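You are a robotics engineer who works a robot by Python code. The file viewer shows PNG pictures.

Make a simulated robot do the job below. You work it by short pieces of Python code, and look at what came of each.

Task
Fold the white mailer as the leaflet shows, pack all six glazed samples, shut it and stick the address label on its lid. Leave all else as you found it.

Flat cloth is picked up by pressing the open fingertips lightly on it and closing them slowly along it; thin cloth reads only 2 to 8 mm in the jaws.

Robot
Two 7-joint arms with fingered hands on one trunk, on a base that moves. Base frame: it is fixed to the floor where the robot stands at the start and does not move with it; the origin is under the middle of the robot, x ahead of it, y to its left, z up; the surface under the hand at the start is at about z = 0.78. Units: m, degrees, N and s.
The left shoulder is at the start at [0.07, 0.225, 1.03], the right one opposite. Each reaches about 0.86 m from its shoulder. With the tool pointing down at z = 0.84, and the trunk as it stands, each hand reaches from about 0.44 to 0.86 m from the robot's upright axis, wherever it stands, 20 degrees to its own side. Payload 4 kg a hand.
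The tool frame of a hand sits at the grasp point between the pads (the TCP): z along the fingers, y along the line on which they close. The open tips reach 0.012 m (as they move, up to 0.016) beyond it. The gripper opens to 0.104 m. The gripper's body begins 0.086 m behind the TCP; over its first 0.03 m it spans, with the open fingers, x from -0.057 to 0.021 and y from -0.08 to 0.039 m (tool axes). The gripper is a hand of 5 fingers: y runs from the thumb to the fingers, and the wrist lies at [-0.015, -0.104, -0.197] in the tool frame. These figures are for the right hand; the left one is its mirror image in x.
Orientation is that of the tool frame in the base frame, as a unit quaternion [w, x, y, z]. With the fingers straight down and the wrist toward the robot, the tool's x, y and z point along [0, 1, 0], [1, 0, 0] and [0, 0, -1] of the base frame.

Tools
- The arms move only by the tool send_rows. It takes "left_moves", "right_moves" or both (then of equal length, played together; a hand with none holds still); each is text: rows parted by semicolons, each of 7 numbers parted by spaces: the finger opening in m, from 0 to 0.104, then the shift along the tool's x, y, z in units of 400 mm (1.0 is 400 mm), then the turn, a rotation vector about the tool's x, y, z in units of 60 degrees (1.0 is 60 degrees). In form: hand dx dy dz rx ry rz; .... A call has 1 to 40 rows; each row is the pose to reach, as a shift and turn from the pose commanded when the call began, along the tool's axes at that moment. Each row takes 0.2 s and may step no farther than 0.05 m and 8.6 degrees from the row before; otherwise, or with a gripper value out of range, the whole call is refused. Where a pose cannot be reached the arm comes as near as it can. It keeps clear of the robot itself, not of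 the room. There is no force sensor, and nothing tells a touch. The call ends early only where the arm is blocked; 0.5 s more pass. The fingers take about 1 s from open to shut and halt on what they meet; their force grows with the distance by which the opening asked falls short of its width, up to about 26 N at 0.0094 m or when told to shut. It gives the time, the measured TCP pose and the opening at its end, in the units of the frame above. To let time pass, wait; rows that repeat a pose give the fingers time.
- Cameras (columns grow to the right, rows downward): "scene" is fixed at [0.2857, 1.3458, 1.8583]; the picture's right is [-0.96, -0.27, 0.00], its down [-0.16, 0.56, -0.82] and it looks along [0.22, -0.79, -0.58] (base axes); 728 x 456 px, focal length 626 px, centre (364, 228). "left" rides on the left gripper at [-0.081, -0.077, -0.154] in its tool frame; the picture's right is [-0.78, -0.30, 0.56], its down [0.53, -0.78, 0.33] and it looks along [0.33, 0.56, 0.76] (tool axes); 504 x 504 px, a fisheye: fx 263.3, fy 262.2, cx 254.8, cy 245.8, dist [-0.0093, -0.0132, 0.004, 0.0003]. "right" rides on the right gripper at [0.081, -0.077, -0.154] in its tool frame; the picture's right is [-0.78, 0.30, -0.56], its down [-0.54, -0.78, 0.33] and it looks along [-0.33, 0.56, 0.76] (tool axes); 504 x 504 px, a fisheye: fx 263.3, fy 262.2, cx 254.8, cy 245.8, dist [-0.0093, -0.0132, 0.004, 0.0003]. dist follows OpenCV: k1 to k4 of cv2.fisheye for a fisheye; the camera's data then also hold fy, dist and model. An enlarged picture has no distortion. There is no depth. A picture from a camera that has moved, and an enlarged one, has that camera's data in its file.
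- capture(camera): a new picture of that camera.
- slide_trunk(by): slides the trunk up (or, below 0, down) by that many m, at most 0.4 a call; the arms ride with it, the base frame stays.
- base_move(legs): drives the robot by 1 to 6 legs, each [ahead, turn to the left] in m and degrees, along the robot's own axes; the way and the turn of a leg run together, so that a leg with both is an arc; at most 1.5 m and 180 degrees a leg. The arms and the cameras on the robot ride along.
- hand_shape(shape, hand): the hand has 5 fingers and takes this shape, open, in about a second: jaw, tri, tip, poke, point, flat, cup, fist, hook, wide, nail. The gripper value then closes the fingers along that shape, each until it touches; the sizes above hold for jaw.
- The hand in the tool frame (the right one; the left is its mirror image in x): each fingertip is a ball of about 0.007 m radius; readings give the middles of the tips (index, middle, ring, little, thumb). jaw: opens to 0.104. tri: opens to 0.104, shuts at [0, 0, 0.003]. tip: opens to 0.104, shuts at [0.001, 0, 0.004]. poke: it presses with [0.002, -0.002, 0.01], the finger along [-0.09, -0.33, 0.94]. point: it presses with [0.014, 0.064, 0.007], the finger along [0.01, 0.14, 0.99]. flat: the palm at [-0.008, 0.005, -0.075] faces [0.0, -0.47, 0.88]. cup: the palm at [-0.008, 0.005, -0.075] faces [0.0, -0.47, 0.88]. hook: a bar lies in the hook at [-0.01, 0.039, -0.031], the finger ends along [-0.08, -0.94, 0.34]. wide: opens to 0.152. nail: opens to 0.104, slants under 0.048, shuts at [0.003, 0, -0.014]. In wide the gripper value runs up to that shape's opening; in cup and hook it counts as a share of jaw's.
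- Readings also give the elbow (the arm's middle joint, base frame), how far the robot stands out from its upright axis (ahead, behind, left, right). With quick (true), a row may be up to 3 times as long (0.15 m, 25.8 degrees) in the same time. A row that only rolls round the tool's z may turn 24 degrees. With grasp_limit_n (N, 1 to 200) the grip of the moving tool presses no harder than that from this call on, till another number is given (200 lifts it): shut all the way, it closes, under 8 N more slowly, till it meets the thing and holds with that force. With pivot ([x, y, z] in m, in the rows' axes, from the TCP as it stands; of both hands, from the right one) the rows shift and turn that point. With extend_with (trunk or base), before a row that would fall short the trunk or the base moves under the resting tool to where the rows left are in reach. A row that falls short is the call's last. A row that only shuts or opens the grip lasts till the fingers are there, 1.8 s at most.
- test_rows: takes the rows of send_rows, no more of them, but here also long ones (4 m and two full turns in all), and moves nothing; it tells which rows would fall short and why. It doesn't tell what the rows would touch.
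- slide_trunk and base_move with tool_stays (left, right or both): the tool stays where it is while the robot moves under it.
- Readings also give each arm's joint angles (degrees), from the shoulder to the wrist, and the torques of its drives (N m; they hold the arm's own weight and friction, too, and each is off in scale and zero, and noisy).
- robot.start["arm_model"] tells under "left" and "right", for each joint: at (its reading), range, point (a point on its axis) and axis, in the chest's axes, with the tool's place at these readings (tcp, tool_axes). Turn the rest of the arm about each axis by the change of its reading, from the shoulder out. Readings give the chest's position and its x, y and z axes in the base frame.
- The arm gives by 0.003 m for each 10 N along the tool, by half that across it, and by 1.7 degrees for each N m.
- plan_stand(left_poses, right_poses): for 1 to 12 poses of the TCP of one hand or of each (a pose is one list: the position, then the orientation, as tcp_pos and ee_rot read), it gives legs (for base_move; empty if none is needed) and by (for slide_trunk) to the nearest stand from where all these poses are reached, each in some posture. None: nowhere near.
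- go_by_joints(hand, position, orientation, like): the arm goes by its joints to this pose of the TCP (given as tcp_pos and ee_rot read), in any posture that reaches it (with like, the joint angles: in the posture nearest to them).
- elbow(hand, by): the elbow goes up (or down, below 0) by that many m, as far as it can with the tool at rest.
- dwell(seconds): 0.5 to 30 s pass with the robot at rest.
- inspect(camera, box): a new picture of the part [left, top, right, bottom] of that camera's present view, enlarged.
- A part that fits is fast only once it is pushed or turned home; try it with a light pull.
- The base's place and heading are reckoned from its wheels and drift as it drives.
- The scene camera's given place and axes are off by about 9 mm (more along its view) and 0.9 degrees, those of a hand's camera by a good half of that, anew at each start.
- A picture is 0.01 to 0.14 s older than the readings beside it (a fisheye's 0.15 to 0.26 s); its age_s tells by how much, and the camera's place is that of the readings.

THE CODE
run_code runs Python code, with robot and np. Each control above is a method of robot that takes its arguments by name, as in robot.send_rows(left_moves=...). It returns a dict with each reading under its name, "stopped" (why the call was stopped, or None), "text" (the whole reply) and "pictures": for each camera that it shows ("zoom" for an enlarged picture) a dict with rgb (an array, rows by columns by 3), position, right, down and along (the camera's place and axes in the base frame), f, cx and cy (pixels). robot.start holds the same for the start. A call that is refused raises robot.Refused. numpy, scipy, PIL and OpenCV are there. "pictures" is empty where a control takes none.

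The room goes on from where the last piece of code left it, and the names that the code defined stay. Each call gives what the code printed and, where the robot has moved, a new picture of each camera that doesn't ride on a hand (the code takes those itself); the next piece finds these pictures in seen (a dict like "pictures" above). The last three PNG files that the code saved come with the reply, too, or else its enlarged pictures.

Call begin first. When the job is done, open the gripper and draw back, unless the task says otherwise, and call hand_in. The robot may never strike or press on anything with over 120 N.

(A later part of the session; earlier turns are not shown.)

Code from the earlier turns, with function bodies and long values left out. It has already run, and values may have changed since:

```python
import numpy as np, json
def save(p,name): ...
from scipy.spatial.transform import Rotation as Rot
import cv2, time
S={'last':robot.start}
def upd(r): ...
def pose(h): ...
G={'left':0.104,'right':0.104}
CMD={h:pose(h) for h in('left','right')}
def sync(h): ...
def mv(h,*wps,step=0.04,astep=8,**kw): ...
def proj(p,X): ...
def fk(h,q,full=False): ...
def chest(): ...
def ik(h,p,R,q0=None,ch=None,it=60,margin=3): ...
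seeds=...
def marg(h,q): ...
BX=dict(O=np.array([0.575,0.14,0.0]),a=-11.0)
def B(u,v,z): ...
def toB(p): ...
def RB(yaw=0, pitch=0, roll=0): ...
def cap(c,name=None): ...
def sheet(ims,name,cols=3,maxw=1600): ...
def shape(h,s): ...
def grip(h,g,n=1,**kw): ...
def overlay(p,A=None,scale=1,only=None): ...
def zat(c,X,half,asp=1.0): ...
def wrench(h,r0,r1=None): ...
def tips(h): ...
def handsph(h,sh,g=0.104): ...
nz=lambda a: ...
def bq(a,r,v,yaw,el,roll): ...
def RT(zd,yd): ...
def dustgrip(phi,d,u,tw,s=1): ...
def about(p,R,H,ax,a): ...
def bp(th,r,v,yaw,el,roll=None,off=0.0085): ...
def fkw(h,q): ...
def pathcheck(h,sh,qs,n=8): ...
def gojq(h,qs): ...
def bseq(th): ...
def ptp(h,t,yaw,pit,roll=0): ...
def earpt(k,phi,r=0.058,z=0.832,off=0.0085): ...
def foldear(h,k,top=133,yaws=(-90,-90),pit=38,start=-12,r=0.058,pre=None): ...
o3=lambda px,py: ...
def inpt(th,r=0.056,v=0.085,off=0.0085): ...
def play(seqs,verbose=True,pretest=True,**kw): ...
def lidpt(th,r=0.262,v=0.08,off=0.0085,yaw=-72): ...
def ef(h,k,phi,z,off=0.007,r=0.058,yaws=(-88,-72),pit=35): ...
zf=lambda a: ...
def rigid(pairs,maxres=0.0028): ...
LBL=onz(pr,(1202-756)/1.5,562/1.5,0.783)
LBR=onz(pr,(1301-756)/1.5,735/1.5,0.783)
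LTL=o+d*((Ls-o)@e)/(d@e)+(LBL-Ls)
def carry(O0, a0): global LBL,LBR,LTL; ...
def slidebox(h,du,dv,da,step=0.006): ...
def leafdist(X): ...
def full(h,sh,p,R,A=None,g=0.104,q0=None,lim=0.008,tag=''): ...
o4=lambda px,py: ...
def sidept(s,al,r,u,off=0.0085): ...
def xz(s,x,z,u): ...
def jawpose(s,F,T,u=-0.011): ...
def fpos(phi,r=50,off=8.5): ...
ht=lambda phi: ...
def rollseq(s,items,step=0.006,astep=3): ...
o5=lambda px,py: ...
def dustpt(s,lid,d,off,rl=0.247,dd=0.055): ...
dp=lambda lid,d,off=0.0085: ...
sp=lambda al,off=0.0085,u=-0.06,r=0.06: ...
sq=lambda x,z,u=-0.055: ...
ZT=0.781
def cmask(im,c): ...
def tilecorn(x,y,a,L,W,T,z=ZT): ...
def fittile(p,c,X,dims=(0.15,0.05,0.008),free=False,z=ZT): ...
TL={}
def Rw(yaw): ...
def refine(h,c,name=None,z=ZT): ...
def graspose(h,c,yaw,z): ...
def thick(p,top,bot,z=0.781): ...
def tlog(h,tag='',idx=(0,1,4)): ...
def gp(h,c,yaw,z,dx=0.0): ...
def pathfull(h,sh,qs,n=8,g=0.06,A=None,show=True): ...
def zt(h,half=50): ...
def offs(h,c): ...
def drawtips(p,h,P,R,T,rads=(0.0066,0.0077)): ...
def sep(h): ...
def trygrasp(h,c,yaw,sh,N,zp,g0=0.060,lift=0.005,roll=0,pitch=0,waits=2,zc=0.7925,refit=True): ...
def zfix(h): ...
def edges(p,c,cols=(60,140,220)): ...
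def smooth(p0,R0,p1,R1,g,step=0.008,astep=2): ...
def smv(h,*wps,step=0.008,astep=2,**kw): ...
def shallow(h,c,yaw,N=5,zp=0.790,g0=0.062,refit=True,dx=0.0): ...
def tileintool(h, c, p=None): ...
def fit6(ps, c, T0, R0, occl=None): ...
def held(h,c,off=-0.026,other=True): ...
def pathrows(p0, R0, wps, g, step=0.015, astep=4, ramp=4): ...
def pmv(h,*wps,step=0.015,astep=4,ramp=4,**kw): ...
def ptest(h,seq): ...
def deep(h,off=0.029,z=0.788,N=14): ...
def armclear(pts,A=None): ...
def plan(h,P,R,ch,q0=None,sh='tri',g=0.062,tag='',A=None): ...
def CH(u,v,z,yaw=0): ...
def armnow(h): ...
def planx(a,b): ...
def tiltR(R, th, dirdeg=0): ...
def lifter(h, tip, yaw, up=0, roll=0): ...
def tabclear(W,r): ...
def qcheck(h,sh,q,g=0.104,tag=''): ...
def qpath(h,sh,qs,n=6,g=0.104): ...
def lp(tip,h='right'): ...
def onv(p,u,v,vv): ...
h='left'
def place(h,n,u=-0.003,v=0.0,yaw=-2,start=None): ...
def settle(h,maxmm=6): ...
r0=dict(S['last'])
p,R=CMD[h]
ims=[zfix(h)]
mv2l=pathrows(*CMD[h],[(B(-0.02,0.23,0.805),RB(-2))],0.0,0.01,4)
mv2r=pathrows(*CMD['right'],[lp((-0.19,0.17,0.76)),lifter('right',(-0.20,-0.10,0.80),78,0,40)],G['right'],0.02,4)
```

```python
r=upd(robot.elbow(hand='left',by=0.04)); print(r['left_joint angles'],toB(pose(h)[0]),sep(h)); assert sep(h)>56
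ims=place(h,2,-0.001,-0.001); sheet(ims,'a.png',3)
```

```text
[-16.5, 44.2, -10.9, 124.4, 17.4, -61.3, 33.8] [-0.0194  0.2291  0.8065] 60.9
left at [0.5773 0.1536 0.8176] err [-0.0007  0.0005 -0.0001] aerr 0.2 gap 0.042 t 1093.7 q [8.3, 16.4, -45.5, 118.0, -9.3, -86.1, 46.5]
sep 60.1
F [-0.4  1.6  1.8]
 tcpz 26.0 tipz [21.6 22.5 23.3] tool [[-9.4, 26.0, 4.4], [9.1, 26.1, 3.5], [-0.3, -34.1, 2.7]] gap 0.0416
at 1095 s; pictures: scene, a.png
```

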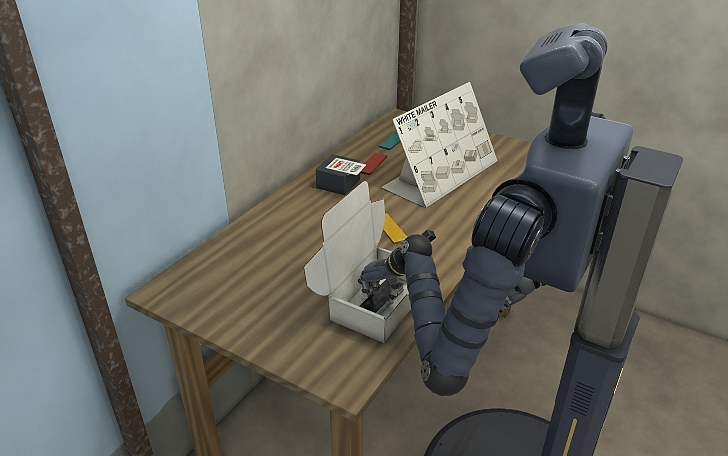

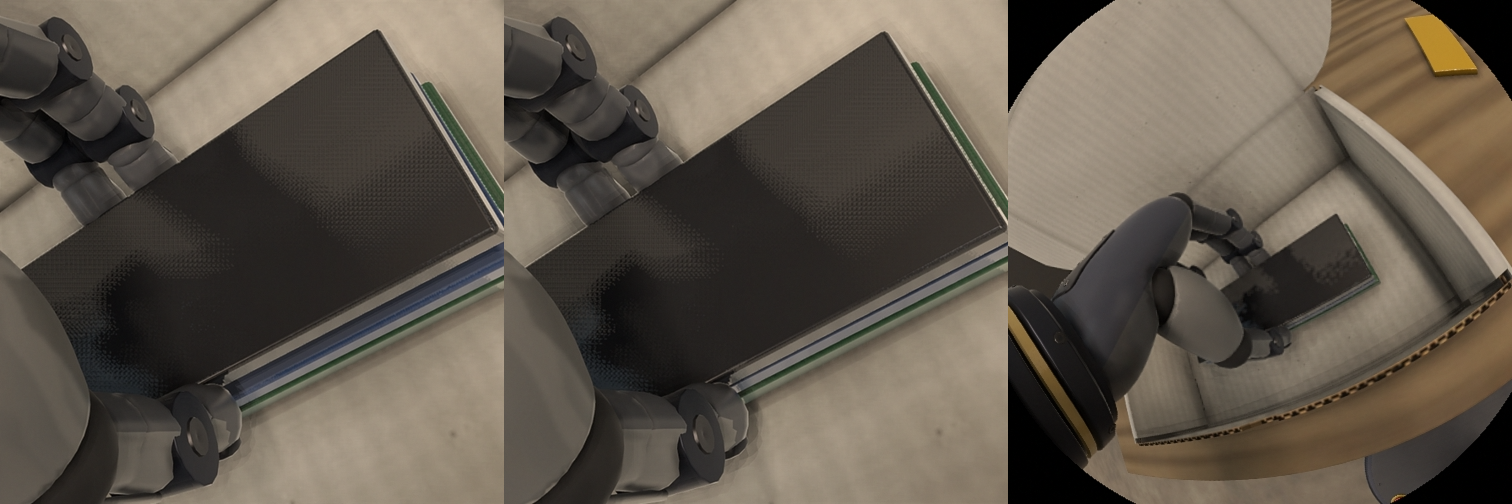

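```python
settle(h,3)
grip(h,0.062,4,verbose=False,grasp_limit_n=200)
p,R=CMD[h]; mv(h,(p+[0,0,0.03],R),(B(-0.01,0.0,0.90),RB(0)),step=0.02,verbose=False); upd(robot.dwell(seconds=0.5))
save(zat(h,B(0,0,0.80),105),'a.png')
mv(h,(B(-0.03,0.15,0.93),RB(-30)),(B(-0.05,0.19,0.98),RB(-60,10)))
qr=np.array(S['last']['right_joint angles'])
qB=ik('right',B(0.0,-0.31,0.95),RB(60),[40,75,-50,120,100,-55,-30])[0]
qA2=ik('right',B(-0.12,-0.25,0.95),RB(75,35),[20,80,-70,125,110,-10,-20])[0]
qpath('right','point',[qr,qA2,qB],5)
```

```text
z 0.8042 [0.8 0.2 1.7]
z 0.8027 [-0.9  1.   5.4]
left at [0.5821 0.3506 0.9823] err [0.0002 0.0003 0.0023] aerr 0.4 gap 0.0637 t 1102.6 q [-16.8, 62.9, 13.9, 132.7, 89.0, -61.7, -29.6]
 [-12  58 -65 119  83  16  36] [-0.21  -0.109  0.814] tab idxD 14 armtab 139 arm (243, 'sR', 411) leaf 394 {}
 [-18  58 -46 121  93  -1   7] [-0.172 -0.136  0.82 ] tab litP 13 armtab 113 arm (225, 'sR', 359) leaf 342 {'front': ('idxD', 20), 'eFR': ('idxD', 20), 'sR': ('idxD', 19), 'spR': ('idxD', 38), 'iR': ('idxD', 26)}
 [-24  59 -27 123 104 -17 -23] [-0.145 -0.173  0.846] tab litM 55 armtab 122 arm (240, 'sR', 322) leaf 302 {'front': ('idxD', 20), 'eFR': ('idxD', 21), 'sR': ('idxD', 17), 'spR': ('idxD', 19), 'iR': ('idxD', 24)}
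 [-30  59  -7 125 114 -33 -52] [-0.127 -0.213  0.891] tab litM 116 armtab 160 arm (282, 'sR', 308) leaf 301 {}
 [-36  60  12 128 125 -50 -82] [-0.12 -0.25  0.95] tab thM 188 armtab 216 arm (329, 'dR', 316) leaf 314 {}
 [-21  63  -1 126 118 -50 -71] [-0.102 -0.237  0.945] tab thM 184 armtab 226 arm (294, 'dR', 295) leaf 296 {}
 [ -6  66 -13 125 111 -51 -59] [-0.082 -0.236  0.94 ] tab thM 180 armtab 243 arm (270, 'dR', 282) leaf 284 {}
 [  9  69 -26 123 104 -51 -48] [-0.058 -0.248  0.938] tab idxD 170 armtab 264 arm (258, 'dR', 275) leaf 275 {}
 [ 25  72 -39 122  97 -52 -36] [-0.03  -0.274  0.941] tab idxD 163 armtab 287 arm (258, 'dR', 272) leaf 256 {}
 [ 40  75 -51 120  90 -53 -25] [-0.   -0.31  0.95] tab idxD 164 armtab 311 arm (269, 'dR', 271) leaf 220 {}
at 1103 s; pictures: scene, a.png
```

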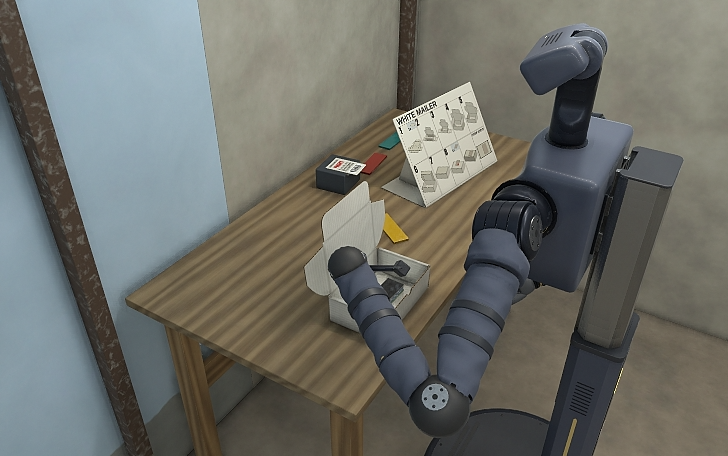

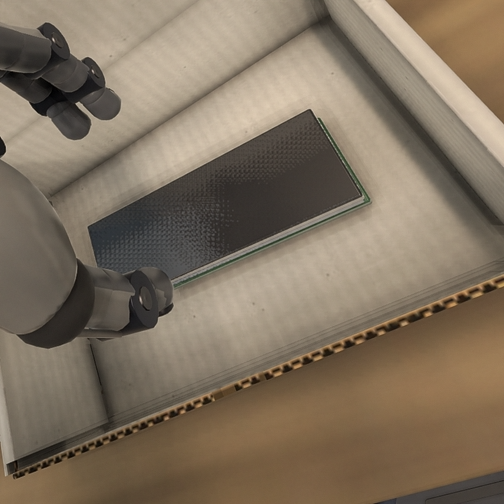

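```python
qA=np.array([58.0, 97.4, -88.0, 132.2, 147.5, -28.9, -90.4]); qM=np.array([-15.6, 41.4, -72.8, 123.5, 109.5, 22.8, 18.4])
qpath('right','point',[qr,qM,qA,qB],3)
print()
ql=np.array(S['last']['left_joint angles'])
qL1=ik('left',B(-0.14,0.20,0.97),RB(-70,25),[10,80,-40,130,120,-35,-60])[0]
qT0l=ik('left',*lp((-0.175,-0.255,0.755),'left'),[-3.0, 10.0, -85.8, 77.2, 65.9, 35.7, 60.8])[0]
qpath('left','point',[ql,qL1,qM,qT0l],4)
```

```text
[ -9  52 -81 119  85  29  50] [-0.252 -0.062  0.838] tab idxD 52 armtab 191 arm (269, 'sR', 465) leaf 466 {}
 [-12  47 -77 121  97  26  34] [-0.249 -0.028  0.852] tab idxD 57 armtab 195 arm (255, 'sR', 475) leaf 486 {}
 [-16  41 -73 124 110  23  18] [-0.248  0.004  0.873] tab idxD 70 armtab 199 arm (245, 'sR', 487) leaf 505 {}
 [  9  60 -78 126 122   6 -18] [-0.209 -0.076  0.858] tab litP 56 armtab 130 arm (199, 'sR', 381) leaf 384 {}
 [ 33  79 -83 129 135 -12 -54] [-0.147 -0.187  0.891] tab litM 112 armtab 176 arm (261, 'sR', 319) leaf 319 {}
 [ 58  97 -88 132 148 -29 -90] [-0.101 -0.279  0.981] tab thM 219 armtab 280 arm (344, 'dR', 338) leaf 313 {}
 [ 52  90 -76 128 128 -37 -68] [-0.085 -0.279  0.968] tab idxD 201 armtab 290 arm (312, 'dR', 310) leaf 297 {}
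 [ 46  83 -63 124 109 -45 -47] [-0.051 -0.291  0.955] tab idxD 178 armtab 300 arm (286, 'dR', 288) leaf 265 {}
 [ 40  75 -51 120  90 -53 -25] [-0.   -0.31  0.95] tab idxD 164 armtab 311 arm (269, 'dR', 271) leaf 220 {}

 [  8  75 -18 133 103 -55 -46] [-0.082  0.136  0.982] tab idxD 208 armtab 318 arm (227, 'tuck', 800) leaf 608 {}
 [ 32  86 -50 133 117 -49 -63] [-0.114  0.149  0.974] tab idxD 200 armtab 313 arm (238, 'tuck', 812) leaf 634 {}
 [ 57  98 -82 133 131 -43 -79] [-0.133  0.183  0.972] tab idxD 202 armtab 300 arm (281, 'dL', 844) leaf 669 {}
 [  81  109 -114  133  145  -37  -95] [-0.14  0.2   0.97] tab thM 209 armtab 274 arm (320, 'sL', 844) leaf 687 {}
 [  57   92 -104  131  136  -22  -67] [-0.161  0.154  0.898] tab litM 131 armtab 211 arm (242, 'sL', 838) leaf 627 {}
 [ 33  75 -93 128 127  -7 -39] [-0.201  0.06   0.851] tab litP 62 armtab 145 arm (161, 'sL', 762) leaf 553 {}
 [  9  58 -83 126 118   8 -10] [-0.241 -0.048  0.85 ] tab palm 65 armtab 135 arm (158, 'sL', 707) leaf 491 {}
 [-16  41 -73 124 110  23  18] [-0.249 -0.114  0.873] tab idxD 71 armtab 196 arm (233, 'front', 686) leaf 466 {}
 [-13  34 -76 112  98  26  29] [-0.24  -0.142  0.83 ] tab idxD 37 armtab 178 arm (230, 'front', 656) leaf 437 {}
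 [-10  26 -78 100  87  29  40] [-0.235 -0.176  0.799] tab idxD 27 armtab 167 arm (232, 'front', 626) leaf 408 {}
 [ -7  18 -81  89  76  32  51] [-0.234 -0.214  0.781] tab idxD 25 armtab 163 arm (233, 'front', 598) leaf 379 {}
 [ -4  10 -84  77  65  36  61] [-0.238 -0.257  0.773] tab idxD 27 armtab 160 arm (230, 'front', 570) leaf 351 {}
at 1103 s; pictures: none, as the robot has not moved
```

```python
gojq('right',[qM,qA,qB]); h='right'
shape(h,'tri'); grip(h,0.062,2,verbose=False,grasp_limit_n=200)
mv(h,(B(0.10,-0.31,0.89),RB(55)),verbose=False); upd(robot.dwell(seconds=0.5))
p=zat(h,np.r_[TL['yellow'][:2],0.787],105); x,im=fittile(p,'yellow',TL['yellow'],dims=(0.1495,0.0495,0.006),z=ZT+0.002); print(toB(np.r_[x[:2],0]),x[2]-BX['a']); TL['yellow']=x
shallow(h,'yellow',55,refit=False); ims=[{'rgb':im},zfix(h)]; print(armnow(h))
p,R=CMD[h]; p=p.copy(); p[2]=0.7915
pmv(h,(p,R),(B(0.0,-0.325,0.7915),RB(90)),(B(-0.098,-0.33,0.7915),RB(90)),step=0.009,astep=2); print(sep(h)); ims.append(zfix(h))
sheet(ims,'a.png',3)
```

```text
right [-0.2474  0.0034  0.8724] [-15.2, 41.6, -73.4, 123.7, 109.4, 23.0, 18.6] 1104.1
right [-0.1005 -0.2777  0.9802] [53.8, 97.7, -83.8, 132.5, 148.8, -28.7, -91.2] 1107.1
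right [ 0.0003 -0.3111  0.9457] [39.8, 75.0, -51.4, 120.0, 89.8, -52.4, -25.2] 1109.1
yellow [  0.6306  -0.1835 -49.8867] med px 0.8
[ 0.1398 -0.3113  0.    ] -34.36762789637018
down tcpz 10.7 tipz [7.4 6.8 8.5] tool [[9.3, 38.7, 3.5], [-8.9, 38.0, 4.2], [-0.4, -39.0, 2.0]] gap 0.0613
   F [-0.1 -0.6  2.4]
shut tcpz 11.0 tipz [6.3 7.1 8.5] tool [[9.9, 28.0, 4.7], [-9.4, 27.7, 4.0], [0.1, -32.8, 2.4]] gap 0.0461
   F [-2.1 -1.3  4.2] sep 60.8
((182, 'dR', 95), array([-0.194, -0.506,  1.057]))
right at [ 0.3977 -0.1372  0.7918] err [0.0012 0.0007 0.0003] aerr 0.3 gap 0.0458 t 1124.7 q [17.9, 72.2, -54.5, 110.2, 98.8, -47.5, -75.3]
60.6
at 1125 s; pictures: scene, a.png
```

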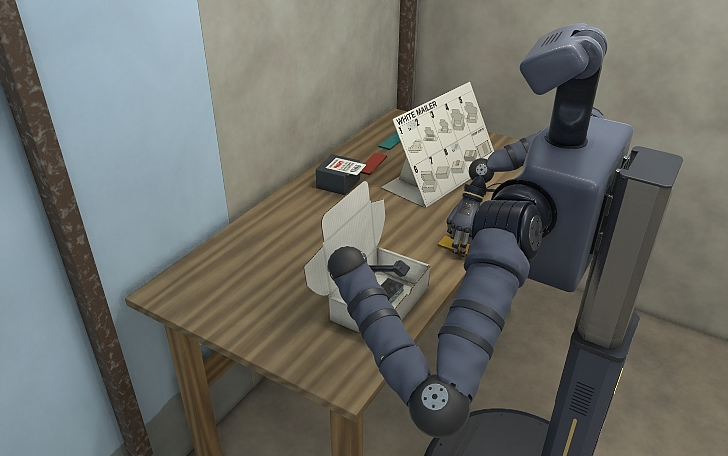

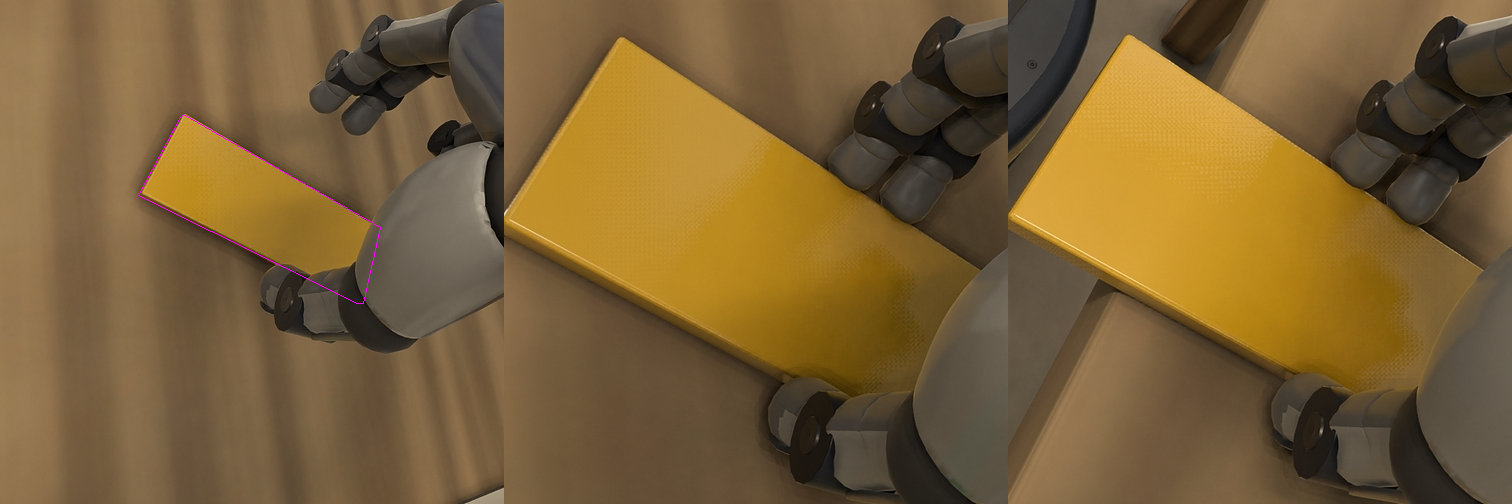

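```python
mv(h,(B(-0.103,-0.33,0.7915),RB(90)),verbose=False)
grip(h,0.064,3,verbose=False,grasp_limit_n=200)
shape('left','point'); qpath('left','point',[ql,qA],3)
gojq('left',[qA,qM,qT0l])
pmv('left',lp((-0.165,-0.265,0.756),'left'),step=0.02)
upd(robot.dwell(seconds=0.5)); T=tips('left'); print(T[0],np.round((T-T[0])*1000,1)[4])
ims=[zat('left',B(-0.14,-0.33,0.785),70),zfix('right')]; sheet(ims,'a.png',2)
```

```text
[  8  74 -20 133 108 -51 -50] [-0.082  0.117  0.992] tab idxD 225 armtab 313 arm (224, 'tuck', 798) leaf 598 {}
 [ 33  86 -54 132 128 -40 -70] [-0.102  0.12   0.989] tab idxD 227 armtab 299 arm (236, 'tuck', 810) leaf 612 {}
 [ 58  97 -88 132 148 -29 -90] [-0.094  0.165  0.981] tab thM 219 armtab 280 arm (278, 'dL', 844) leaf 644 {}
left [-0.0936  0.1654  0.9814] [48.9, 98.4, -78.7, 132.7, 150.1, -28.6, -92.0] 1132.2
left [-0.2475 -0.1141  0.8681] [-16.0, 41.3, -72.2, 123.9, 110.8, 22.8, 17.1] 1135.0
left [-0.238  -0.2576  0.7685] [-4.4, 10.5, -83.5, 77.9, 64.5, 35.5, 61.0] 1137.0
left at [ 0.2895 -0.0413  0.7749] err [0.0012 0.0007 0.0008] aerr 0.1 gap 0.0962 t 1138.2 q [-4.1, 9.3, -82.4, 78.1, 65.5, 33.8, 59.7]
[-0.1664 -0.2639  0.7572] [-27.2  26.5  13.2]
at 1139 s; pictures: scene, a.png
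```

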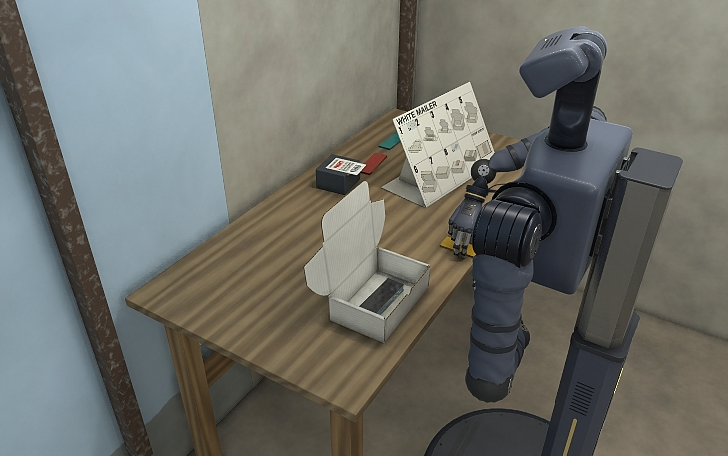

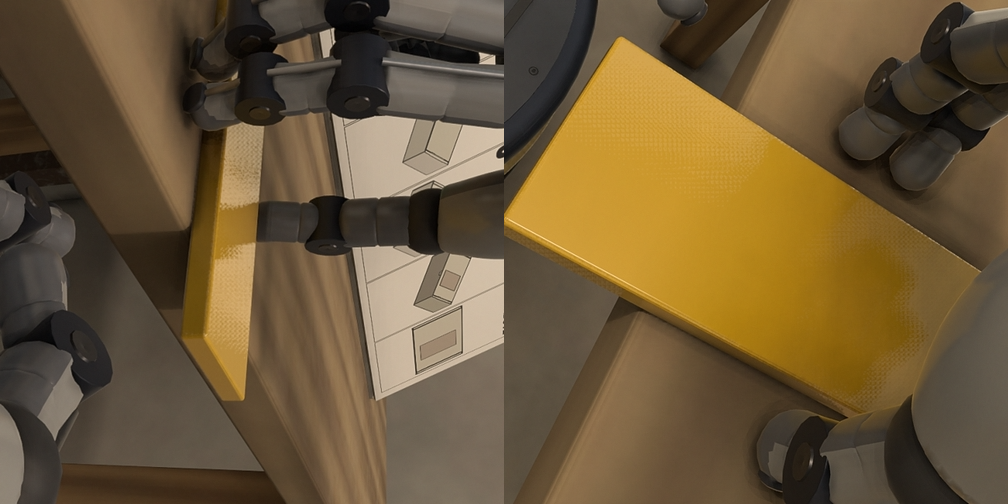

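```python
print('end',onv(ims[0],203,337,-0.306),'edge',onv(ims[0],193,231,-0.306))
p,R=CMD[h]; mv(h,(B(-0.1005,-0.331,0.7935),R),verbose=False)
pmv('left',lp((-0.161,-0.337,0.758),'left'),lp((-0.161,-0.337,0.769),'left'),step=0.01,verbose=False)
pmv('left',lp((-0.161,-0.337,0.784),'left'),step=0.003,ramp=2,verbose=False); print(tips('left')[0])
mv(h,(B(-0.1005,-0.331,0.7915),tiltR(R,3,180)),verbose=False); r0=dict(S['last'])
ims=[zat('left',B(-0.14,-0.33,0.785),70)]
grip(h,0.0,6,grasp_limit_n=14,verbose=False); tlog(h,'shut'); print(np.round(wrench(h,r0),1),sep(h))
ims+=[zat('left',B(-0.11,-0.32,0.79),50),zfix(h)]
sheet(ims,'a.png',3)
```

```text
end [-0.1767 -0.306   0.7842] edge [-0.1421 -0.306   0.7782]
[-0.1602 -0.3372  0.7842]
shut tcpz 10.5 tipz [7.2 7.4 7.5] tool [[9.1, 27.5, 3.8], [-8.8, 27.7, 2.8], [0.3, -31.9, 3.0]] gap 0.0442
[ 1.7  1.  -1.6] 59.39999999999999
at 1147 s; pictures: scene, a.png
```

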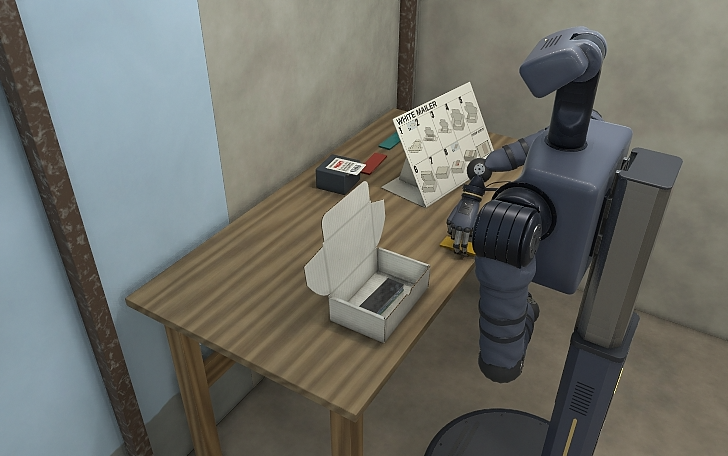

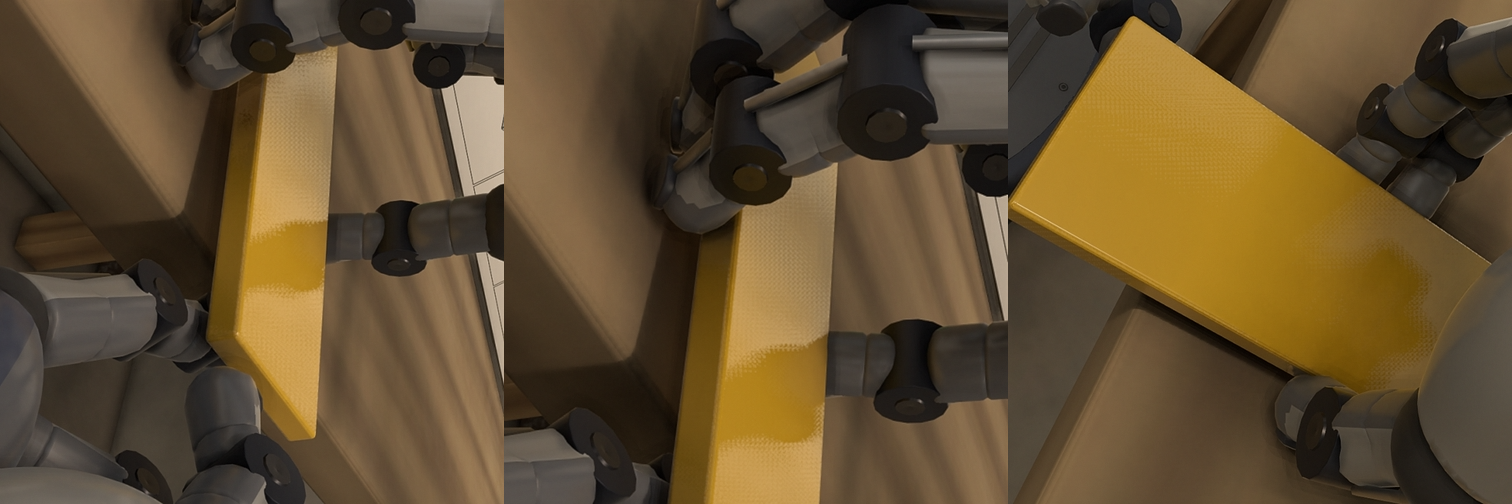

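```python
upd(robot.dwell(seconds=1)); tlog(h,'wait')
p,R=CMD[h]; ims=[zfix(h)]
pmv(h,(p+[0,0,0.009],R),step=0.003,ramp=2,verbose=False); assert sep(h)>55
pmv(h,(B(-0.04,-0.32,0.803),RB(90)),step=0.008,astep=2,verbose=False); assert sep(h)>55
mv2r=pathrows(*CMD[h],[(B(-0.01,-0.26,0.805),RB(-2))],0.0,0.01,4)
mv2l=pathrows(*CMD['left'],[lp((-0.19,-0.275,0.76),'left'),lifter('left',(-0.20,-0.005,0.80),-78,0,40)],G['left'],0.02,4)
play({'left':mv2l,'right':mv2r}); ims.append(zfix(h)); print(sep(h)); tlog(h)
sheet(ims,'a.png',2)
```

```text
wait tcpz 10.5 tipz [7.  7.3 7.5] tool [[8.3, 28.4, 3.9], [-8.8, 27.7, 2.8], [0.3, -31.9, 3.0]] gap 0.0442
left at [0.3307 0.2169 0.8307] err [0.0024 0.0019 0.0007] aerr 0.1 gap 0.0 t 1157.6 q [-8.5, 58.4, -83.0, 118.3, 73.3, 32.9, 64.4]
right at [ 0.4992 -0.0931  0.8065] err [-0.0008  0.0009  0.0015] aerr 0.3 gap 0.0431 t 1157.6 q [4.1, 44.2, -39.0, 125.1, 6.1, -72.8, 55.0]
58.8
 tcpz 25.5 tipz [21.8 21.6 22.3] tool [[7.8, 26.9, 3.9], [-8.4, 27.3, 4.0], [0.3, -31.9, 3.0]] gap 0.0431
at 1158 s; pictures: scene, a.png
```

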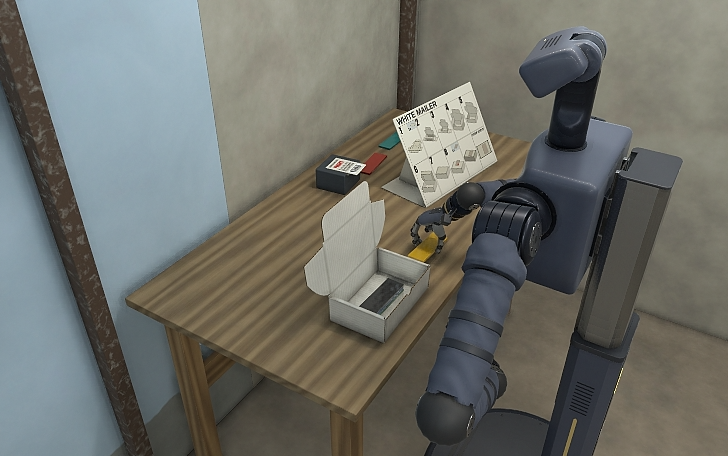

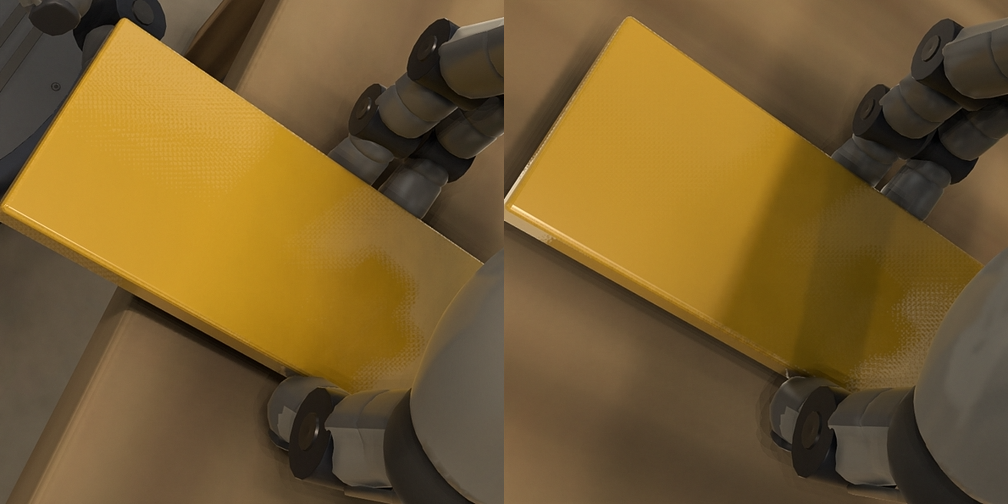

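```python
ims=place(h,3,-0.002,0.0); settle(h,6); ims[1]=zfix(h)
grip(h,0.062,4,verbose=False,grasp_limit_n=200)
p,R=CMD[h]; mv(h,(p+[0,0,0.03],R),(B(-0.01,0.0,0.90),RB(0)),step=0.02,verbose=False); upd(robot.dwell(seconds=0.5))
ims[2]=zat(h,B(0,0,0.80),105); sheet(ims,'a.png',3)
```

```text
right at [0.5787 0.1554 0.8254] err [ 0.0014  0.001  -0.0003] aerr 0.4 gap 0.0425 t 1164.5 q [23.4, 4.0, -64.2, 105.0, -11.3, -96.0, 64.0]
sep 59.2
F [-2.2 -2.7  1.4]
 tcpz 32.9 tipz [29.1 29.  30.4] tool [[7.8, 26.9, 3.9], [-8.4, 27.3, 4.0], [-1.4, -32.1, 2.4]] gap 0.0426
z 0.8122 [0.4 0.1 1.1]
z 0.8107 [-0.1  1.5  3. ]
at 1171 s; pictures: scene, a.png
```

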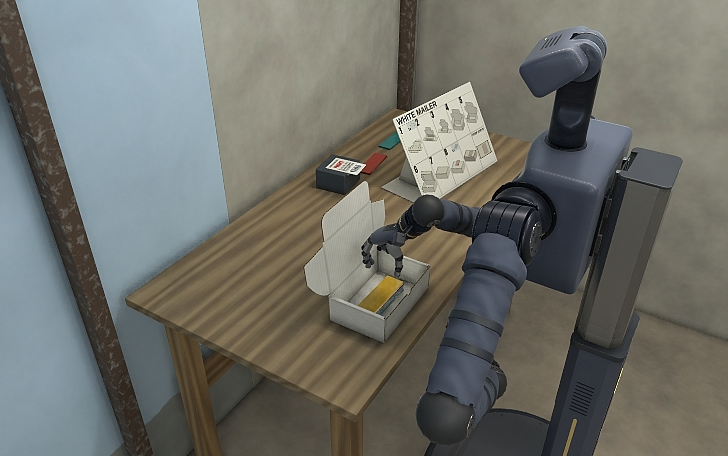

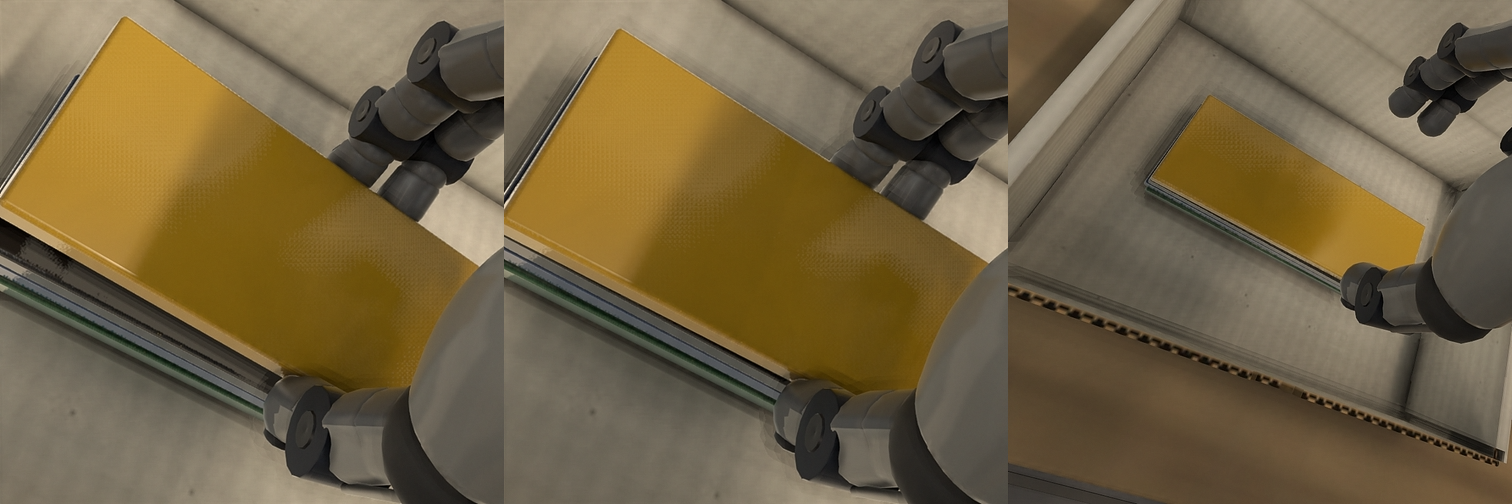

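```python
print(np.round([toB(LBL),toB(LBR),toB(LTL),toB(LTL+LBR-LBL)],3).tolist(),len(seeds))
def proj_ik(h,p,R,q,it=8):
    for k in range(it):
        P,Rt,pts,axs=fk(h,q,True); e=np.r_[p-P,0.3*Rot.from_matrix(R@Rt.T).as_rotvec()]
        J=np.vstack([np.cross(axs,P-pts).T,0.3*axs.T])
        if np.linalg.norm(e)<1e-4: break
        q=q+np.degrees(J.T@np.linalg.solve(J@J.T+1e-6*np.eye(6),e))
    return q,J,pts,np.linalg.norm(e)
def family(h,P,R,ch,q0,step=10,mmin=4):
    q,e,a,_=ik(h,P,R,q0,ch)
    if e>1e-3 or a>0.5: return []
    c,C=ch; p=C.T@(P-c); Rc=C.T@R; out=[]
    for sg in (1,-1):
        qq=q.copy(); prev=None
        for k in range(30):
            qq,J,pts,e=proj_ik(h,p,Rc,qq)
            if e>1e-3 or marg(h,qq)<mmin-1.5: break
            if sg==1 or k: out.append((qq.copy(),pts@C.T+c))
            n=np.linalg.svd(J)[2][-1]
            n=n*np.sign(n@prev) if prev is not None else n*np.sign(n[0]+1e-9)*sg
            prev=n; qq=qq+step*n
    return out
def armleaf(pts):
    W=np.vstack([np.linspace(pts[3],pts[5],10),np.linspace(pts[1],pts[3],8)]); r=np.r_[np.linspace(0.056,0.044,10),np.full(8,0.06)]
    return (leafdist(W)-r).min()
def best(h,P,R,ch,q0s,mmin=8):
    o=[]
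    for q0 in q0s:
        o+= [(armleaf(pts),marg(h,q),q,pts) for q,pts in family(h,P,R,ch,q0) if marg(h,q)>=mmin]
        if o: break
    return max(o,key=lambda x:x[0]) if o else None
N,Cs,r=handsph('right','tri',0.062)
for nm,(u,v,yw) in {'red':(0.395,-0.637,6),'teal':(0.42,-0.847,-1)}.items():
    P,R=B(u,v,0.792),RB(yw); print(nm,'hand',round((leafdist(P+Cs@R.T)-r).min()*1000))
    for cu in (-0.13,-0.18):
        for cv in (-0.55,-0.65,-0.75):
            row=[]
            for cz in (1.25,1.33,1.41):
                b=best('right',P,R,CH(cu,cv,cz),[[58,31,-76,83,28,-68,71]])
                row.append('%4d m%2d %s'%(b[0]*1000,b[1],np.round(toB(b[3][3]),2)) if b else 'none')
            print(cu,cv,row)
```

```text
[[0.106, -0.476, 0.783], [0.025, -0.89, 0.783], [0.252, -0.505, 1.046], [0.171, -0.919, 1.046]] 7
red hand 46
-0.13 -0.55 ['  24 m13 [ 0.25 -0.88  1.21]', '  21 m10 [ 0.25 -0.85  1.23]', '  16 m 8 [ 0.23 -0.82  1.25]']
-0.13 -0.65 ['  28 m19 [ 0.26 -0.9   1.19]', '  23 m 9 [ 0.25 -0.86  1.22]', '  13 m11 [ 0.22 -0.84  1.23]']
-0.13 -0.75 ['  26 m13 [ 0.26 -0.91  1.18]', '  17 m 9 [ 0.23 -0.88  1.2 ]', 'none']
-0.18 -0.55 ['   9 m13 [ 0.21 -0.86  1.21]', '   8 m10 [ 0.2  -0.83  1.23]', '   0 m13 [ 0.17 -0.8   1.24]']
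-0.18 -0.65 ['  13 m12 [ 0.22 -0.87  1.21]', '   8 m 8 [ 0.2  -0.85  1.22]', '  -6 m 9 [ 0.16 -0.81  1.22]']
-0.18 -0.75 ['   7 m11 [ 0.2  -0.89  1.18]', '  -9 m 9 [ 0.16 -0.88  1.17]', 'none']
teal hand 99
-0.13 -0.55 ['  46 m 8 [ 0.18 -1.    1.23]', '  54 m 9 [ 0.19 -0.97  1.25]', '  53 m11 [ 0.19 -0.93  1.26]']
-0.13 -0.65 ['  62 m13 [ 0.22 -1.05  1.21]', '  65 m12 [ 0.22 -1.02  1.24]', '  61 m11 [ 0.21 -0.98  1.26]']
-0.13 -0.75 ['  76 m13 [ 0.25 -1.07  1.21]', '  74 m10 [ 0.25 -1.04  1.23]', '  64 m14 [ 0.22 -1.02  1.24]']
-0.18 -0.55 ['  34 m 8 [ 0.15 -0.98  1.23]', '  40 m 9 [ 0.16 -0.95  1.24]', '  38 m 8 [ 0.15 -0.89  1.25]']
-0.18 -0.65 ['  46 m13 [ 0.18 -1.03  1.21]', '  50 m11 [ 0.18 -1.    1.24]', '  45 m 9 [ 0.17 -0.95  1.25]']
-0.18 -0.75 ['  59 m13 [ 0.21 -1.05  1.21]', '  57 m10 [ 0.2  -1.02  1.23]', '  43 m12 [ 0.17 -0.98  1.23]']
at 1171 s; pictures: none, as the robot has not moved
```

```python
for ch,nm in [(CH(-0.16,-0.68,1.27),'a'),(CH(-0.16,-0.58,1.27),'b')]:
  print(nm)
  for u,v,yw,pit in [(0.395,-0.637,6,0),(0.40,-0.69,6,0),(0.40,-0.68,40,0),(0.40,-0.68,60,0),(0.40,-0.68,90,0),(0.48,-0.65,6,0),(0.48,-0.69,6,0),(0.43,-0.68,45,0),(0.365,-0.637,6,-25),(0.365,-0.637,30,-25),(0.39,-0.56,-80,0),(0.39,-0.56,-60,-15),(0.42,-0.75,0,0),(0.42,-0.80,30,0)]:
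    P,R=B(u,v,0.792),RB(yw,pit); b=best('right',P,R,ch,[[58,31,-76,83,28,-68,71],[90,50,-120,80,60,-40,0],[90,50,-120,80,120,-40,-70]])
    print(u,v,yw,pit,'hand',round((leafdist(P+Cs@R.T)-r).min()*1000),'none' if not b else 'arm %d m%d %s %s'%(b[0]*1000,b[1],np.round(toB(b[3][3]),2),np.round(b[2]).astype(int)))
```

```text
a
0.395 -0.637 6 0 hand 46 arm 18 m11 [ 0.23 -0.87  1.21] [  82   -3 -135   75   41  -47  112]
0.4 -0.69 6 0 hand 59 arm 32 m12 [ 0.23 -0.92  1.21] [  82    6 -135   80   36  -45  112]
0.4 -0.68 40 0 hand 74 arm 59 m8 [ 0.24 -0.94  1.22] [  84    9 -138   77   29  -18   89]
0.4 -0.68 60 0 hand 85 arm 77 m9 [ 0.23 -0.95  1.22] [  83    9 -138   70  115   -5  -14]
0.4 -0.68 90 0 hand 121 arm 74 m14 [ 0.22 -0.94  1.18] [  75   10 -124   53  149  -35  -83]
0.48 -0.65 6 0 hand 123 arm 59 m9 [ 0.23 -0.85  1.19] [  79   -6 -138   52   58  -33   92]
0.48 -0.69 6 0 hand 130 arm 70 m9 [ 0.23 -0.89  1.2 ] [  81    0 -137   59   52  -33   95]
0.43 -0.68 45 0 hand 101 arm 77 m8 [ 0.23 -0.93  1.21] [  83    7 -138   67   55   -9   59]
0.365 -0.637 6 -25 hand 90 arm 61 m8 [ 0.23 -0.85  1.22] [  85   -8 -139   61   97  -40   67]
0.365 -0.637 30 -25 hand 77 arm 64 m11 [ 0.23 -0.85  1.22] [  83   -6 -136   59  100  -39   38]
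0.39 -0.56 -80 0 hand 84 none
0.39 -0.56 -60 -15 hand 65 none
0.42 -0.75 0 0 hand 82 arm 51 m12 [ 0.23 -0.96  1.21] [  83   12 -134   81   35  -45  112]
0.42 -0.8 30 0 hand 110 arm 73 m10 [ 0.21 -1.03  1.22] [  84   24 -137   81   25  -18   90]
b
0.395 -0.637 6 0 hand 46 arm 17 m12 [ 0.23 -0.87  1.21] [  83   13 -134   86   30  -45  112]
0.4 -0.69 6 0 hand 59 arm 26 m12 [ 0.22 -0.91  1.22] [  83   21 -134   88   26  -42  110]
0.4 -0.68 40 0 hand 74 arm 53 m8 [ 0.22 -0.92  1.23] [  85   23 -138   83   21  -13   88]
0.4 -0.68 60 0 hand 85 arm 68 m10 [ 0.21 -0.92  1.22] [  83   24 -136   75  149   -7  -59]
0.4 -0.68 90 0 hand 121 arm 68 m13 [ 0.21 -0.91  1.18] [  76   22 -123   58  151  -38  -91]
0.48 -0.65 6 0 hand 123 arm 65 m10 [ 0.23 -0.84  1.21] [  82    9 -136   65   45  -31   97]
0.48 -0.69 6 0 hand 130 arm 69 m11 [ 0.23 -0.87  1.21] [  82   14 -136   68   42  -29   96]
0.43 -0.68 45 0 hand 101 arm 71 m8 [ 0.22 -0.91  1.22] [  84   21 -138   73   62   -5   43]
0.365 -0.637 6 -25 hand 90 arm 62 m12 [ 0.24 -0.84  1.23] [  85    9 -134   74   84  -40   68]
0.365 -0.637 30 -25 hand 77 arm 68 m9 [ 0.24 -0.84  1.23] [  86    8 -137   72   93  -34   39]
0.39 -0.56 -80 0 hand 84 none
0.39 -0.56 -60 -15 hand 65 arm 31 m11 [ 0.23 -0.73  1.21] [  81  -11 -136   56   90  -63  134]
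0.42 -0.75 0 0 hand 82 arm 42 m13 [ 0.21 -0.94  1.22] [  83   27 -134   86   27  -40  108]
0.42 -0.8 30 0 hand 110 arm 58 m9 [ 0.18 -0.99  1.23] [  84   36 -137   80   25   -9   81]
at 1171 s; pictures: none, as the robot has not moved
```

```python
for ch,nm in [(CH(-0.18,-0.68,1.30,30),'30'),(CH(-0.18,-0.68,1.30,50),'50'),(CH(-0.18,-0.68,1.38,50),'50hi'),(CH(-0.18,-0.68,1.30,70),'70')]:
  print(nm)
  for u,v,yw in [(0.395,-0.637,6),(0.40,-0.68,6),(0.40,-0.68,45),(0.42,-0.847,-1),(0.40,-0.95,40),(0.30,-1.02,85),(0.1,-1.02,90)]:
    P,R=B(u,v,0.792),RB(yw); f=family('right',P,R,ch,[58,31,-76,83,28,-68,71]); f.sort(key=lambda x:x[0][2])
    print(u,v,yw,' '.join('%d:%d/m%d'%(q[2],armleaf(pts)*1000,marg('right',q)) for q,pts in f[::2]))
```

```text
30
0.395 -0.637 6 -139:37/m7 -126:37/m20 -112:35/m34 -98:33/m48 -83:27/m49 -69:12/m48 -55:-20/m47 -41:-44/m46 -29:-51/m46 -17:-46/m39 -6:-43/m29 3:-46/m18 14:-38/m8
0.4 -0.68 6 -140:48/m6 -126:47/m20 -112:45/m34 -97:42/m47 -83:34/m47 -68:20/m47 -54:-6/m47 -40:-32/m47 -27:-48/m47 -16:-50/m45 -5:-49/m35 4:-41/m24 15:-45/m14 25:-34/m4
0.4 -0.68 45 -140:87/m6 -130:85/m16 -119:82/m27 -107:78/m39 -95:71/m50 -82:61/m50 -68:46/m50 -54:27/m50 -41:3/m50 -28:-20/m50 -16:-39/m50 -4:-46/m46 5:-51/m35 16:-38/m25 26:-48/m15 38:-44/m7
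0.42 -0.847 -1 -140:80/m6 -126:76/m20 -111:71/m35 -96:66/m45 -81:59/m45 -66:52/m45 -51:43/m45 -37:33/m45 -23:20/m45 -11:6/m45 0:-9/m45 8:-30/m45 17:-43/m38 27:-49/m28 37:-47/m19 47:-45/m11 59:-45/m5
0.4 -0.95 40 -142:131/m4 -128:130/m18 -114:130/m32 -101:129/m45 -89:129/m57 -78:128/m58 -70:128/m58 -63:128/m58 -57:127/m58 -51:127/m58 -46:126/m58 -40:126/m55 -33:125/m44 -25:124/m34 -14:121/m26 -3:115/m23 7:105/m25 16:91/m29 25:74/m35 34:51/m41 43:17/m33 52:-19/m24
0.3 -1.02 85 -141:176/m5 -126:177/m20 -112:177/m34 -97:177/m49 -83:177/m59 -68:177/m59 -54:177/m54 -39:177/m41 -25:177/m29 -11:177/m20 -1:175/m17 6:172/m18 14:166/m21 21:158/m26 28:145/m32 36:128/m32 44:103/m22 53:70/m14
0.1 -1.02 90 -141:168/m5 -128:167/m18 -114:166/m32 -100:165/m43 -87:165/m43 -73:164/m41 -59:163/m27 -46:162/m12
50
0.395 -0.637 6 -139:40/m7 -124:40/m22 -110:40/m36 -95:40/m37 -80:40/m37 -65:38/m37 -50:35/m37 -36:28/m37 -22:6/m37 -11:-39/m37 -1:-52/m37 7:-43/m37 16:-40/m30 25:-44/m20 35:-38/m10 45:-45/m2
0.4 -0.68 6 -140:51/m6 -125:51/m21 -110:51/m36 -96:50/m36 -81:49/m36 -66:48/m36 -51:45/m36 -36:40/m36 -23:29/m36 -11:-2/m36 -1:-45/m36 7:-49/m36 15:-47/m36 24:-39/m28 33:-47/m18 42:-38/m10 53:-36/m3
0.4 -0.68 45 -140:92/m6 -126:91/m20 -112:90/m34 -98:89/m41 -84:88/m41 -69:86/m41 -55:85/m41 -42:81/m41 -29:77/m41 -18:68/m41 -9:52/m37 -1:25/m35 5:-9/m36 13:-41/m38 20:-42/m41 29:-48/m37 37:-39/m28 47:-47/m19 57:-48/m13 68:-46/m8
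0.42 -0.847 -1 -140:85/m6 -125:85/m21 -111:84/m28 -97:84/m28 -83:84/m29 -68:84/m29 -54:84/m30 -40:84/m30 -25:83/m22 -11:82/m10 0:77/m4 6:64/m6 11:44/m10 16:23/m14 21:0/m19 27:-21/m24 34:-40/m30 41:-49/m35 49:-46/m27
0.4 -0.95 40 
0.3 -1.02 85 -141:151/m5 -126:152/m20 -112:153/m34 -97:153/m49 -83:154/m42 -68:154/m28 -54:155/m14
0.1 -1.02 90 -138:96/m8 -123:104/m23 -108:110/m27 -93:114/m26 -78:118/m20 -63:122/m7
50hi
0.395 -0.637 6 -138:37/m8 -124:38/m22 -109:38/m37 -94:37/m46 -79:34/m53 -64:31/m53 -49:25/m53 -35:12/m53 -22:-10/m53 -10:-39/m53 0:-42/m43 11:-46/m33 21:-37/m23 32:-46/m15 43:-43/m7
0.4 -0.68 6 -139:49/m7 -124:49/m22 -109:49/m36 -94:48/m43 -79:45/m49 -64:42/m52 -49:37/m52 -34:27/m52 -21:7/m51 -9:-20/m48 0:-48/m47 10:-42/m39 20:-44/m29 30:-34/m21 41:-40/m13 52:-45/m7
0.4 -0.68 45 -139:92/m7 -124:91/m22 -110:89/m36 -96:87/m48 -82:85/m57 -69:83/m57 -57:79/m57 -46:74/m57 -36:67/m55 -27:58/m50 -18:44/m47 -10:26/m45 -1:1/m44 7:-25/m44 17:-39/m44 27:-50/m35 37:-40/m26 49:-34/m19 60:-37/m13 73:-37/m10
0.42 -0.847 -1 -143:89/m3 -128:88/m10 -113:86/m15 -98:84/m20 -82:83/m25 -67:81/m30 -52:78/m36 -38:74/m42 -24:66/m34 -11:53/m29 -1:34/m27 7:14/m28 15:-10/m30 23:-33/m33 31:-36/m38 40:-36/m32 50:-39/m25 60:-39/m20 71:-37/m16 83:-35/m14
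0.4 -0.95 40 
0.3 -1.02 85 
0.1 -1.02 90 -143:80/m3 -128:95/m18 -113:107/m21 -97:117/m20 -82:124/m18 -67:132/m15 -52:139/m11 -39:146/m3
70
0.395 -0.637 6 -144:40/m2 -129:40/m17 -115:40/m22 -100:40/m23 -86:40/m24 -71:40/m25 -57:40/m27 -42:40/m28 -28:40/m27 -13:39/m16 -2:38/m12 5:31/m12 12:15/m15 18:-19/m19 24:-47/m24 31:-46/m30 39:-47/m26 47:-40/m18 57:-39/m11 67:-44/m6
0.4 -0.68 6 -141:51/m5 -127:51/m16 -113:51/m16 -99:51/m16 -84:51/m17 -70:51/m17 -56:51/m17 -42:51/m17 -27:51/m17 -13:50/m3
0.4 -0.68 45 -138:93/m8 -124:93/m14 -110:93/m13 -97:93/m12 -83:93/m11 -69:93/m10 -55:93/m9 -42:93/m8 -29:94/m5
0.42 -0.847 -1 
0.4 -0.95 40 
0.3 -1.02 85 
0.1 -1.02 90 -143:-4/m3 -128:14/m16 -113:31/m22 -98:47/m20 -83:62/m10
at 1171 s; pictures: none, as the robot has not moved
```

```python
mv('right',(B(-0.03,-0.15,0.93),RB(10)),(B(-0.02,-0.30,1.0),RB(50)))
gojq('left',[qM,qA])
upd(robot.slide_trunk(by=0.16)); sync('left'); sync('right')
c,C=chest(); hd=np.degrees(np.arctan2(C[1,0],C[0,0]))-BX['a']; print(toB(c),hd,S['last']['stands out'])
r=upd(robot.base_move(legs=[[0,-90-hd],[0.68+toB(c)[1],0],[0,90]])); sync('left'); sync('right')
def where():
    c,C=chest(); hd=np.degrees(np.arctan2(C[1,0],C[0,0]))-BX['a']; return toB(c),hd
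print(r['stopped'],where())
upd(robot.dwell(seconds=0.5)); pl=cap('left'); pr=cap('right')
def leafover(p,scale=1.5):
    im=overlay(p,scale=scale); Q=[LBL,LBR,LTL+LBR-LBL,LTL,LBL]
    for L,col in [(Q,(0,255,0)),([B(-0.139,0.337,0.781),B(-0.139,-1.11,0.781),B(0.575,-1.11,0.781),B(0.575,0.337,0.781)],(255,255,0))]:
        X=np.concatenate([np.linspace(a,b,30) for a,b in zip(L[:-1],L[1:])]); ok=((X-p['position'])@p['along'])>0.05
        for uv in proj(p,X[ok]): cv2.circle(im,tuple(np.round(uv*scale).astype(int)),1,col,-1)
    return im
sheet([{'rgb':leafover(pl)},{'rgb':leafover(pr)}],'a.png',2)
```

```text
right at [ 0.4797 -0.1289  1.0017] err [-0.      0.001   0.0017] aerr 0.2 gap 0.062 t 1173.8 q [15.4, 65.6, -11.4, 131.1, 79.1, -72.1, -6.3]
left [-0.2489 -0.1124  0.8697] [-16.0, 41.7, -72.5, 124.0, 109.7, 22.8, 18.1] 1175.4
left [-0.095   0.1638  0.9756] [53.4, 97.9, -83.1, 132.8, 148.1, -28.7, -90.3] 1178.4
[-0.4222 -0.0524  1.3901] -0.7592600522949731 [0.469, 0.27, 0.622, 0.604]
None (array([-0.4222, -0.6757,  1.3907]), np.float64(0.09307996699058485))
at 1192 s; pictures: scene, a.png
```

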